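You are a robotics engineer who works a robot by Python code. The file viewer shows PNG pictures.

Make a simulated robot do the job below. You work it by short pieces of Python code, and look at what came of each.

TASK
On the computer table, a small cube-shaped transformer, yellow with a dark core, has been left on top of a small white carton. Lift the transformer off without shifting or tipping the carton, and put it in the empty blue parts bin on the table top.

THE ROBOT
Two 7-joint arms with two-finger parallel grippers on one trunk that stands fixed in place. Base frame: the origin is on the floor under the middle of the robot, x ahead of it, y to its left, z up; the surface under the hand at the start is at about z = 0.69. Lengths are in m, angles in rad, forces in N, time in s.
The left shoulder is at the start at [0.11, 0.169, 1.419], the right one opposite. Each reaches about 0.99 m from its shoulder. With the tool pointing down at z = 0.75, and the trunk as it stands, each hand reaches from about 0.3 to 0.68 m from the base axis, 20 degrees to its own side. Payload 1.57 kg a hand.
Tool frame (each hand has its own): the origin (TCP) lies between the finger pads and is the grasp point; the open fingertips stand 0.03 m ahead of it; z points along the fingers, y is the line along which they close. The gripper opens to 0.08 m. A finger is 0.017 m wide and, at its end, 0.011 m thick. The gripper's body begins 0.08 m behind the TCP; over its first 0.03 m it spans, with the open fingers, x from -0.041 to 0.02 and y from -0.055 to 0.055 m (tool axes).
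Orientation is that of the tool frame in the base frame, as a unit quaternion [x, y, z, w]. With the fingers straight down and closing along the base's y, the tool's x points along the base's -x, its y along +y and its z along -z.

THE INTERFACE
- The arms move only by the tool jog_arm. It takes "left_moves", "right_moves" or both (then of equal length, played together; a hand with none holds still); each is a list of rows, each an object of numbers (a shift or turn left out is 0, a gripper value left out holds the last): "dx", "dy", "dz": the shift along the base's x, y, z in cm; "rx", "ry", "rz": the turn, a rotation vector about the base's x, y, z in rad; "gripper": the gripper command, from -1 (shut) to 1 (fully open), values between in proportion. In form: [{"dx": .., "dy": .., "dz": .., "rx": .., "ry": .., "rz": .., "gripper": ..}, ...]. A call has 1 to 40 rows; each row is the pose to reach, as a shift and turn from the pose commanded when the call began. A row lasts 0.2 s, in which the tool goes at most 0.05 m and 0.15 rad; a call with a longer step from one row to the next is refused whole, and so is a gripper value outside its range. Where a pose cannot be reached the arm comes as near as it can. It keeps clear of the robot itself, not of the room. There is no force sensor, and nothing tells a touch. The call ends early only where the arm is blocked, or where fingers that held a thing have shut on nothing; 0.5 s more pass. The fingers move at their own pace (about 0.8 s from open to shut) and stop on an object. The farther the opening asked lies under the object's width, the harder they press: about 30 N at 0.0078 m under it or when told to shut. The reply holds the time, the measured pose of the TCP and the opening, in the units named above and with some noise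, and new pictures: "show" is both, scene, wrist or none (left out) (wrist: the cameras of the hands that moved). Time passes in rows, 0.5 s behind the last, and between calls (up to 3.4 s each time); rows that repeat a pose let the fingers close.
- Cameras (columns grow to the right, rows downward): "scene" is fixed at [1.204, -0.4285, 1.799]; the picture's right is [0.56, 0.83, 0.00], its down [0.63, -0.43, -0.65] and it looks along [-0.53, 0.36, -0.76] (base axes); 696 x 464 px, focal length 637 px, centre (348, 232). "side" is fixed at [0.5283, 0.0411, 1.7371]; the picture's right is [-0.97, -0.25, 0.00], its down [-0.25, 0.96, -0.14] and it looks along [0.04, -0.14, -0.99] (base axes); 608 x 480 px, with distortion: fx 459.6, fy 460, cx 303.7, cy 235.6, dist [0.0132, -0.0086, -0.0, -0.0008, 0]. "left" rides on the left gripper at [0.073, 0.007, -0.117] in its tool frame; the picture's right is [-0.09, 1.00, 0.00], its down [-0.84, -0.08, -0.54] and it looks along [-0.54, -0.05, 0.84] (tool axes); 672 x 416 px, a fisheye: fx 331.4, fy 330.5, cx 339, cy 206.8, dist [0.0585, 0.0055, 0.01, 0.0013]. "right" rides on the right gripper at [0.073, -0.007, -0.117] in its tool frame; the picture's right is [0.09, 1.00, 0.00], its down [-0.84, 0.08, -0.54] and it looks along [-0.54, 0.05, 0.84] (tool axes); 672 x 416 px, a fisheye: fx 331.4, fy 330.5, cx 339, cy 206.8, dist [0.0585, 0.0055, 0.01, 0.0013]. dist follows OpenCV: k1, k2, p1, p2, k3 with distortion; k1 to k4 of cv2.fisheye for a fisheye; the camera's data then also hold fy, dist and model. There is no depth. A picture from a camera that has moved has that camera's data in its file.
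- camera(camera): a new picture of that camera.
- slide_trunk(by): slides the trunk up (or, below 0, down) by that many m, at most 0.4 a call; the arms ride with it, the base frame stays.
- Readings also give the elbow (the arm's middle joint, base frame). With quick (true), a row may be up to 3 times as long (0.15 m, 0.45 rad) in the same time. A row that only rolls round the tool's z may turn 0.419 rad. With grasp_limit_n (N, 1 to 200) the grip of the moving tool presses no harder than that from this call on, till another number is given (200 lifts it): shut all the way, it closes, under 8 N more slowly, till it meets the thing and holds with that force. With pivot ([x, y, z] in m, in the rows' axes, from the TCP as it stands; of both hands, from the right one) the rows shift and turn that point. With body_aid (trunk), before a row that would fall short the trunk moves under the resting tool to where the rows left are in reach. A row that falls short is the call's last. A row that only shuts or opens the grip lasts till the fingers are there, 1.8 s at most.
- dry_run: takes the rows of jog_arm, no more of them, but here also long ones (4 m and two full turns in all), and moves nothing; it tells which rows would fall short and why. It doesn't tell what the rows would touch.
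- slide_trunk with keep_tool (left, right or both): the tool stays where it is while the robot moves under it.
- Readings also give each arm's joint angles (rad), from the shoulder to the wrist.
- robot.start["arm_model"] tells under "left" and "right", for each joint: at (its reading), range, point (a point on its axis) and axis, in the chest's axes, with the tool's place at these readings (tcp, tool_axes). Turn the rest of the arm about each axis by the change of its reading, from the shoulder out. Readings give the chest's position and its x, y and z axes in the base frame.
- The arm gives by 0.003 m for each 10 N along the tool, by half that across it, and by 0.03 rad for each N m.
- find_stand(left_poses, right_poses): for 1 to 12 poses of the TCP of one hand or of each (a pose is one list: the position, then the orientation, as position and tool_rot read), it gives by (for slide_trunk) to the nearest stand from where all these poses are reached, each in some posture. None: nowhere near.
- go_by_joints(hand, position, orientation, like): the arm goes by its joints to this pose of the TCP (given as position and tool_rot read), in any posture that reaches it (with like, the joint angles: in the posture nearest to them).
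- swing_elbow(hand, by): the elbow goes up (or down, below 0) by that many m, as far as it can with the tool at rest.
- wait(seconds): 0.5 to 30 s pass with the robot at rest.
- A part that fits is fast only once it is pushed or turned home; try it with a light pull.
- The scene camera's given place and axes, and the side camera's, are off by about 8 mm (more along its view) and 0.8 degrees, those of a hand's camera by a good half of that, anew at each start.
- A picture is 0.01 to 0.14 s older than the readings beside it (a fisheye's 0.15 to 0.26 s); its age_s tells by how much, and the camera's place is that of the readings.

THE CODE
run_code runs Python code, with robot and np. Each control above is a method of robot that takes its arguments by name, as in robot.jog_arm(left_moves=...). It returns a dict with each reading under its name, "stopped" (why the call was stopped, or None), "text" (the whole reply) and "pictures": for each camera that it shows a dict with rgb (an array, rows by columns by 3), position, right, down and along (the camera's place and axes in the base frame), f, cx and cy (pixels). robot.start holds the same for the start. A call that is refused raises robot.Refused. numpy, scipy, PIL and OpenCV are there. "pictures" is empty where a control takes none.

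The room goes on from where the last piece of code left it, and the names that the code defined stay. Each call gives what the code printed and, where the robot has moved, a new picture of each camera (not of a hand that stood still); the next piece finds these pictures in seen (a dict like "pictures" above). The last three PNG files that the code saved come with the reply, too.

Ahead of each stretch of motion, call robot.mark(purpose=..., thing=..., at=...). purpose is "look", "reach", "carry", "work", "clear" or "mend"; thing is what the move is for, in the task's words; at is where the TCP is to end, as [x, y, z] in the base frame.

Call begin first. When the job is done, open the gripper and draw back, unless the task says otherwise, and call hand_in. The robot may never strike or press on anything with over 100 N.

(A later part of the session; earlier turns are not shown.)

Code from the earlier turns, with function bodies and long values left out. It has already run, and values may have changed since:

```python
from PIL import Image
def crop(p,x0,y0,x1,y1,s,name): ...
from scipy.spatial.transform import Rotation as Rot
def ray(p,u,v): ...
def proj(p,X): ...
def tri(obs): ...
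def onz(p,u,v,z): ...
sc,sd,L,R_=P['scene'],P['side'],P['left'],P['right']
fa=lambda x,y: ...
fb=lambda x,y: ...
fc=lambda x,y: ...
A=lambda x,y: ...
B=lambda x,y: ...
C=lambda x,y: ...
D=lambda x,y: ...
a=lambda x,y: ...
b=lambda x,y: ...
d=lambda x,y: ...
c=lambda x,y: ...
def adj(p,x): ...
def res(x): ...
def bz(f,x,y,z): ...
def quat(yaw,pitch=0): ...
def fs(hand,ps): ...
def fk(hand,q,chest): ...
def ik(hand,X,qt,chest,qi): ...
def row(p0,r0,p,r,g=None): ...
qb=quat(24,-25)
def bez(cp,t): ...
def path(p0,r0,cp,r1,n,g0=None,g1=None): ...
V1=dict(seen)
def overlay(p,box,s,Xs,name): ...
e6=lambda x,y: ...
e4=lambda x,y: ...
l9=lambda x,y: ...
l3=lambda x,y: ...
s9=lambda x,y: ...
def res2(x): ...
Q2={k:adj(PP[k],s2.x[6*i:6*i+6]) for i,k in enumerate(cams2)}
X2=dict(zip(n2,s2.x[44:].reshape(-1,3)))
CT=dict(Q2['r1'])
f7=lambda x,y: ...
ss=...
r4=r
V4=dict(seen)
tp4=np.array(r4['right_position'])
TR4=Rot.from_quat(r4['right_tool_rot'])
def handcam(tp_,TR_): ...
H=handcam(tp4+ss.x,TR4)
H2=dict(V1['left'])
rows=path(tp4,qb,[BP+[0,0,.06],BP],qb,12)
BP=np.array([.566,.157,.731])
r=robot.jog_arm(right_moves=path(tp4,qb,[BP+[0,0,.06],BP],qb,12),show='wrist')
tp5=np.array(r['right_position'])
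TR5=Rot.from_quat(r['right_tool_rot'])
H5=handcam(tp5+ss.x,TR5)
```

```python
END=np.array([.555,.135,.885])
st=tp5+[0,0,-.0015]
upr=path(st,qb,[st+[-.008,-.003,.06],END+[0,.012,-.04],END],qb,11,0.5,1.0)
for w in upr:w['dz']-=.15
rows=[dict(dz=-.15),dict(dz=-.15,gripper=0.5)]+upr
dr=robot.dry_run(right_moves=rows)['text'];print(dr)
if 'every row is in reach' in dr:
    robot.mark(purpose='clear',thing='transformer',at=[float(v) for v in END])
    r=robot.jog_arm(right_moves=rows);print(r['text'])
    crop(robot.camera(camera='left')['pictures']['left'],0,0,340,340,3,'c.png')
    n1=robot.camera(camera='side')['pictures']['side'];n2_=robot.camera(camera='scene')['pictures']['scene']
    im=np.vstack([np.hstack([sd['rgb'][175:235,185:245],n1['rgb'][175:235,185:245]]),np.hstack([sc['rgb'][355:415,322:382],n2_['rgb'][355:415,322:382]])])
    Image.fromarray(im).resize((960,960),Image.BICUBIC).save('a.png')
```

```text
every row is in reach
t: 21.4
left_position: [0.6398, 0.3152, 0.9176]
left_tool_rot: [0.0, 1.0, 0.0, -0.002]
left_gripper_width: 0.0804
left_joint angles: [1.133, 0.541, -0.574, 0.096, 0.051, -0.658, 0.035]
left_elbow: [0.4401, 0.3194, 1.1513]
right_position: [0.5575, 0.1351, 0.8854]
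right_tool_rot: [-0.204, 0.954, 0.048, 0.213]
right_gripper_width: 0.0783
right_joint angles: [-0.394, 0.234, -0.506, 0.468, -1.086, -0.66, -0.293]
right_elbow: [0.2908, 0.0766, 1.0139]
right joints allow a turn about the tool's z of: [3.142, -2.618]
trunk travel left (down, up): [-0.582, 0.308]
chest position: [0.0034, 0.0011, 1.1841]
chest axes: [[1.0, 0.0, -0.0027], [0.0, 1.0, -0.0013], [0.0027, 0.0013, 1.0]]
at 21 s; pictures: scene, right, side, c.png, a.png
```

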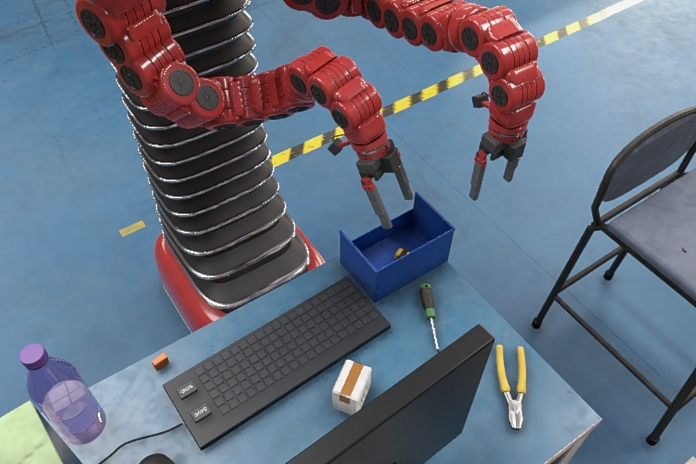

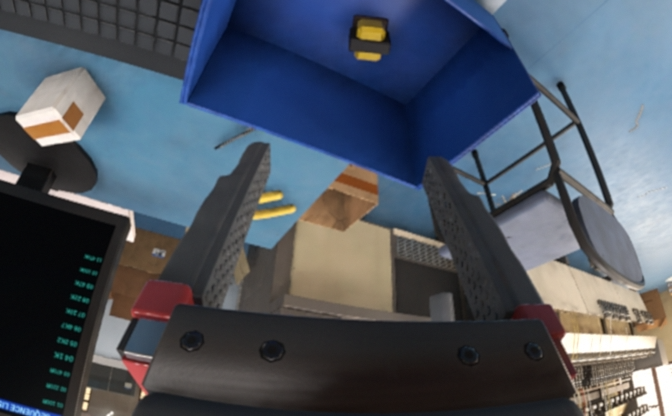

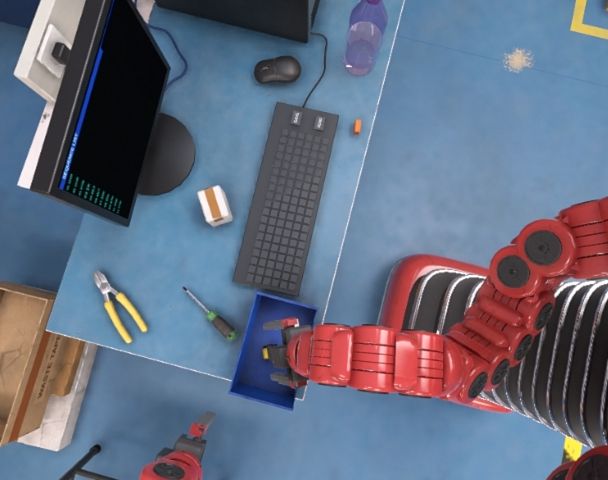

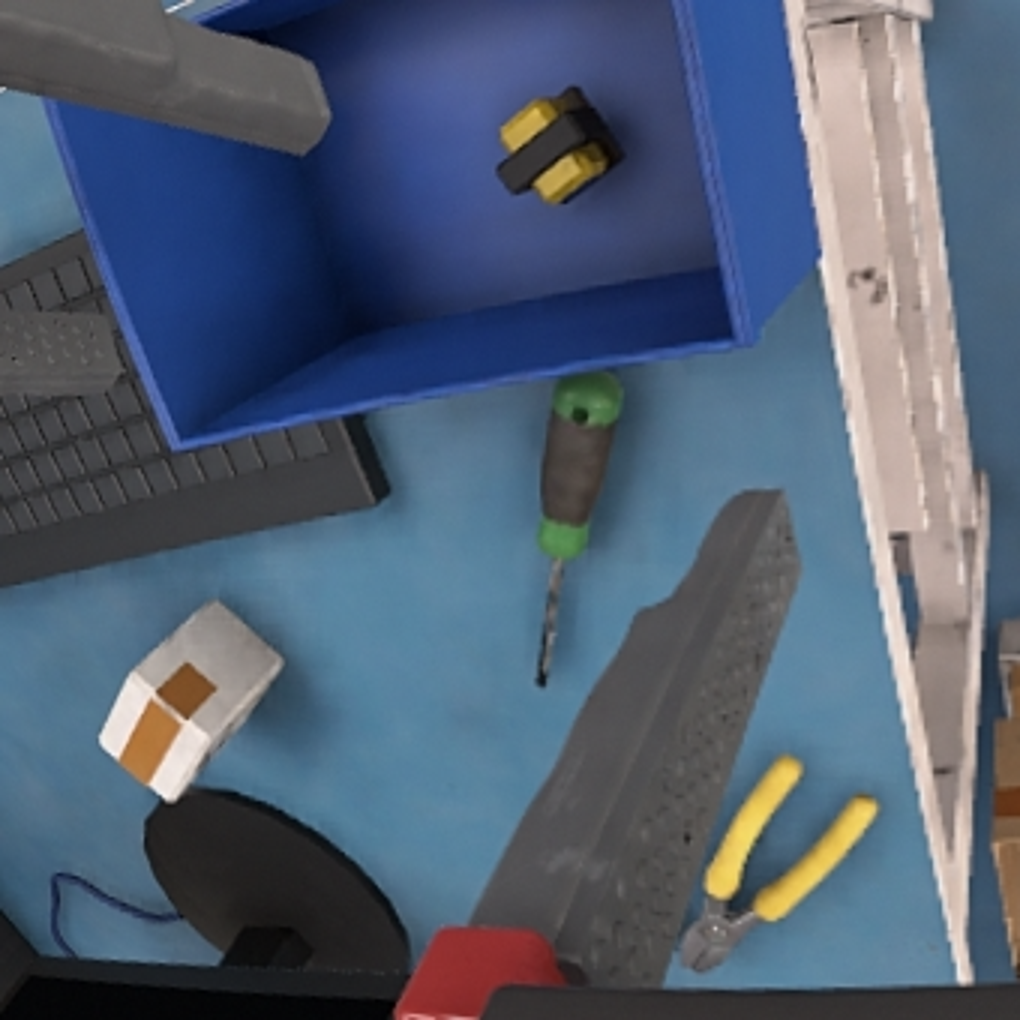

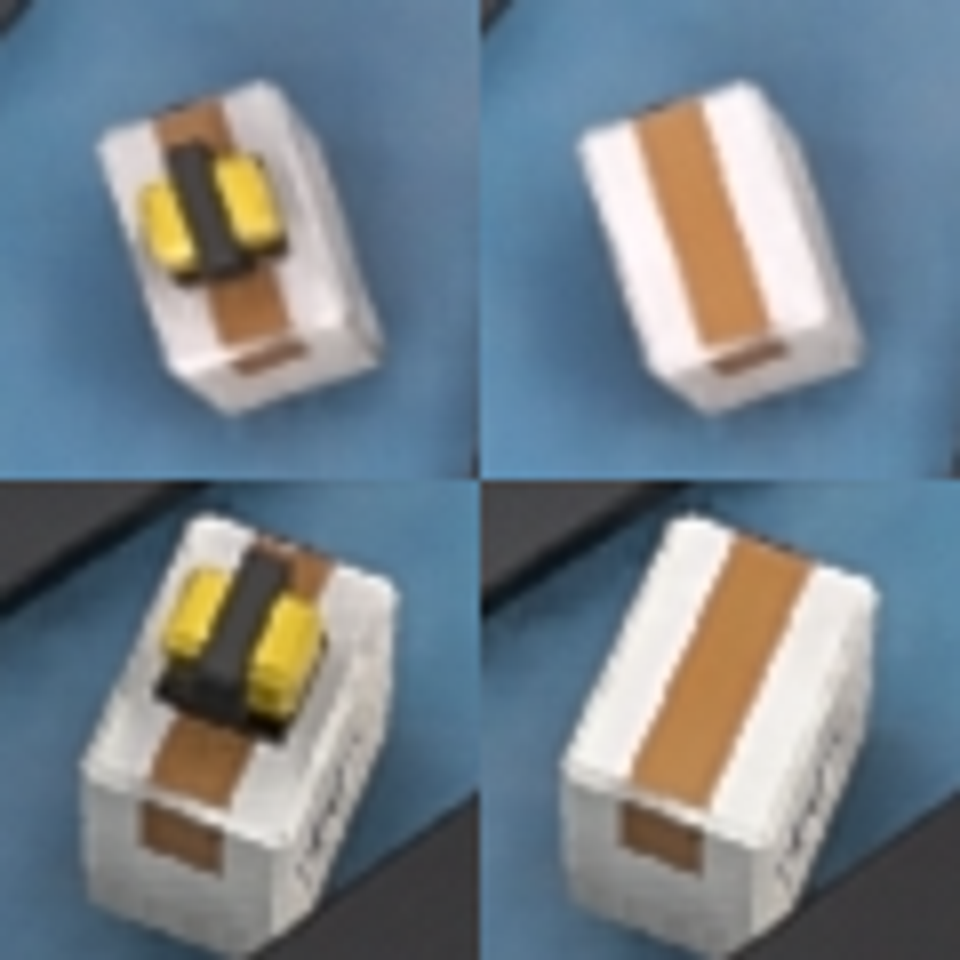

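Request:
hand_in()

```text
Handed in.
```

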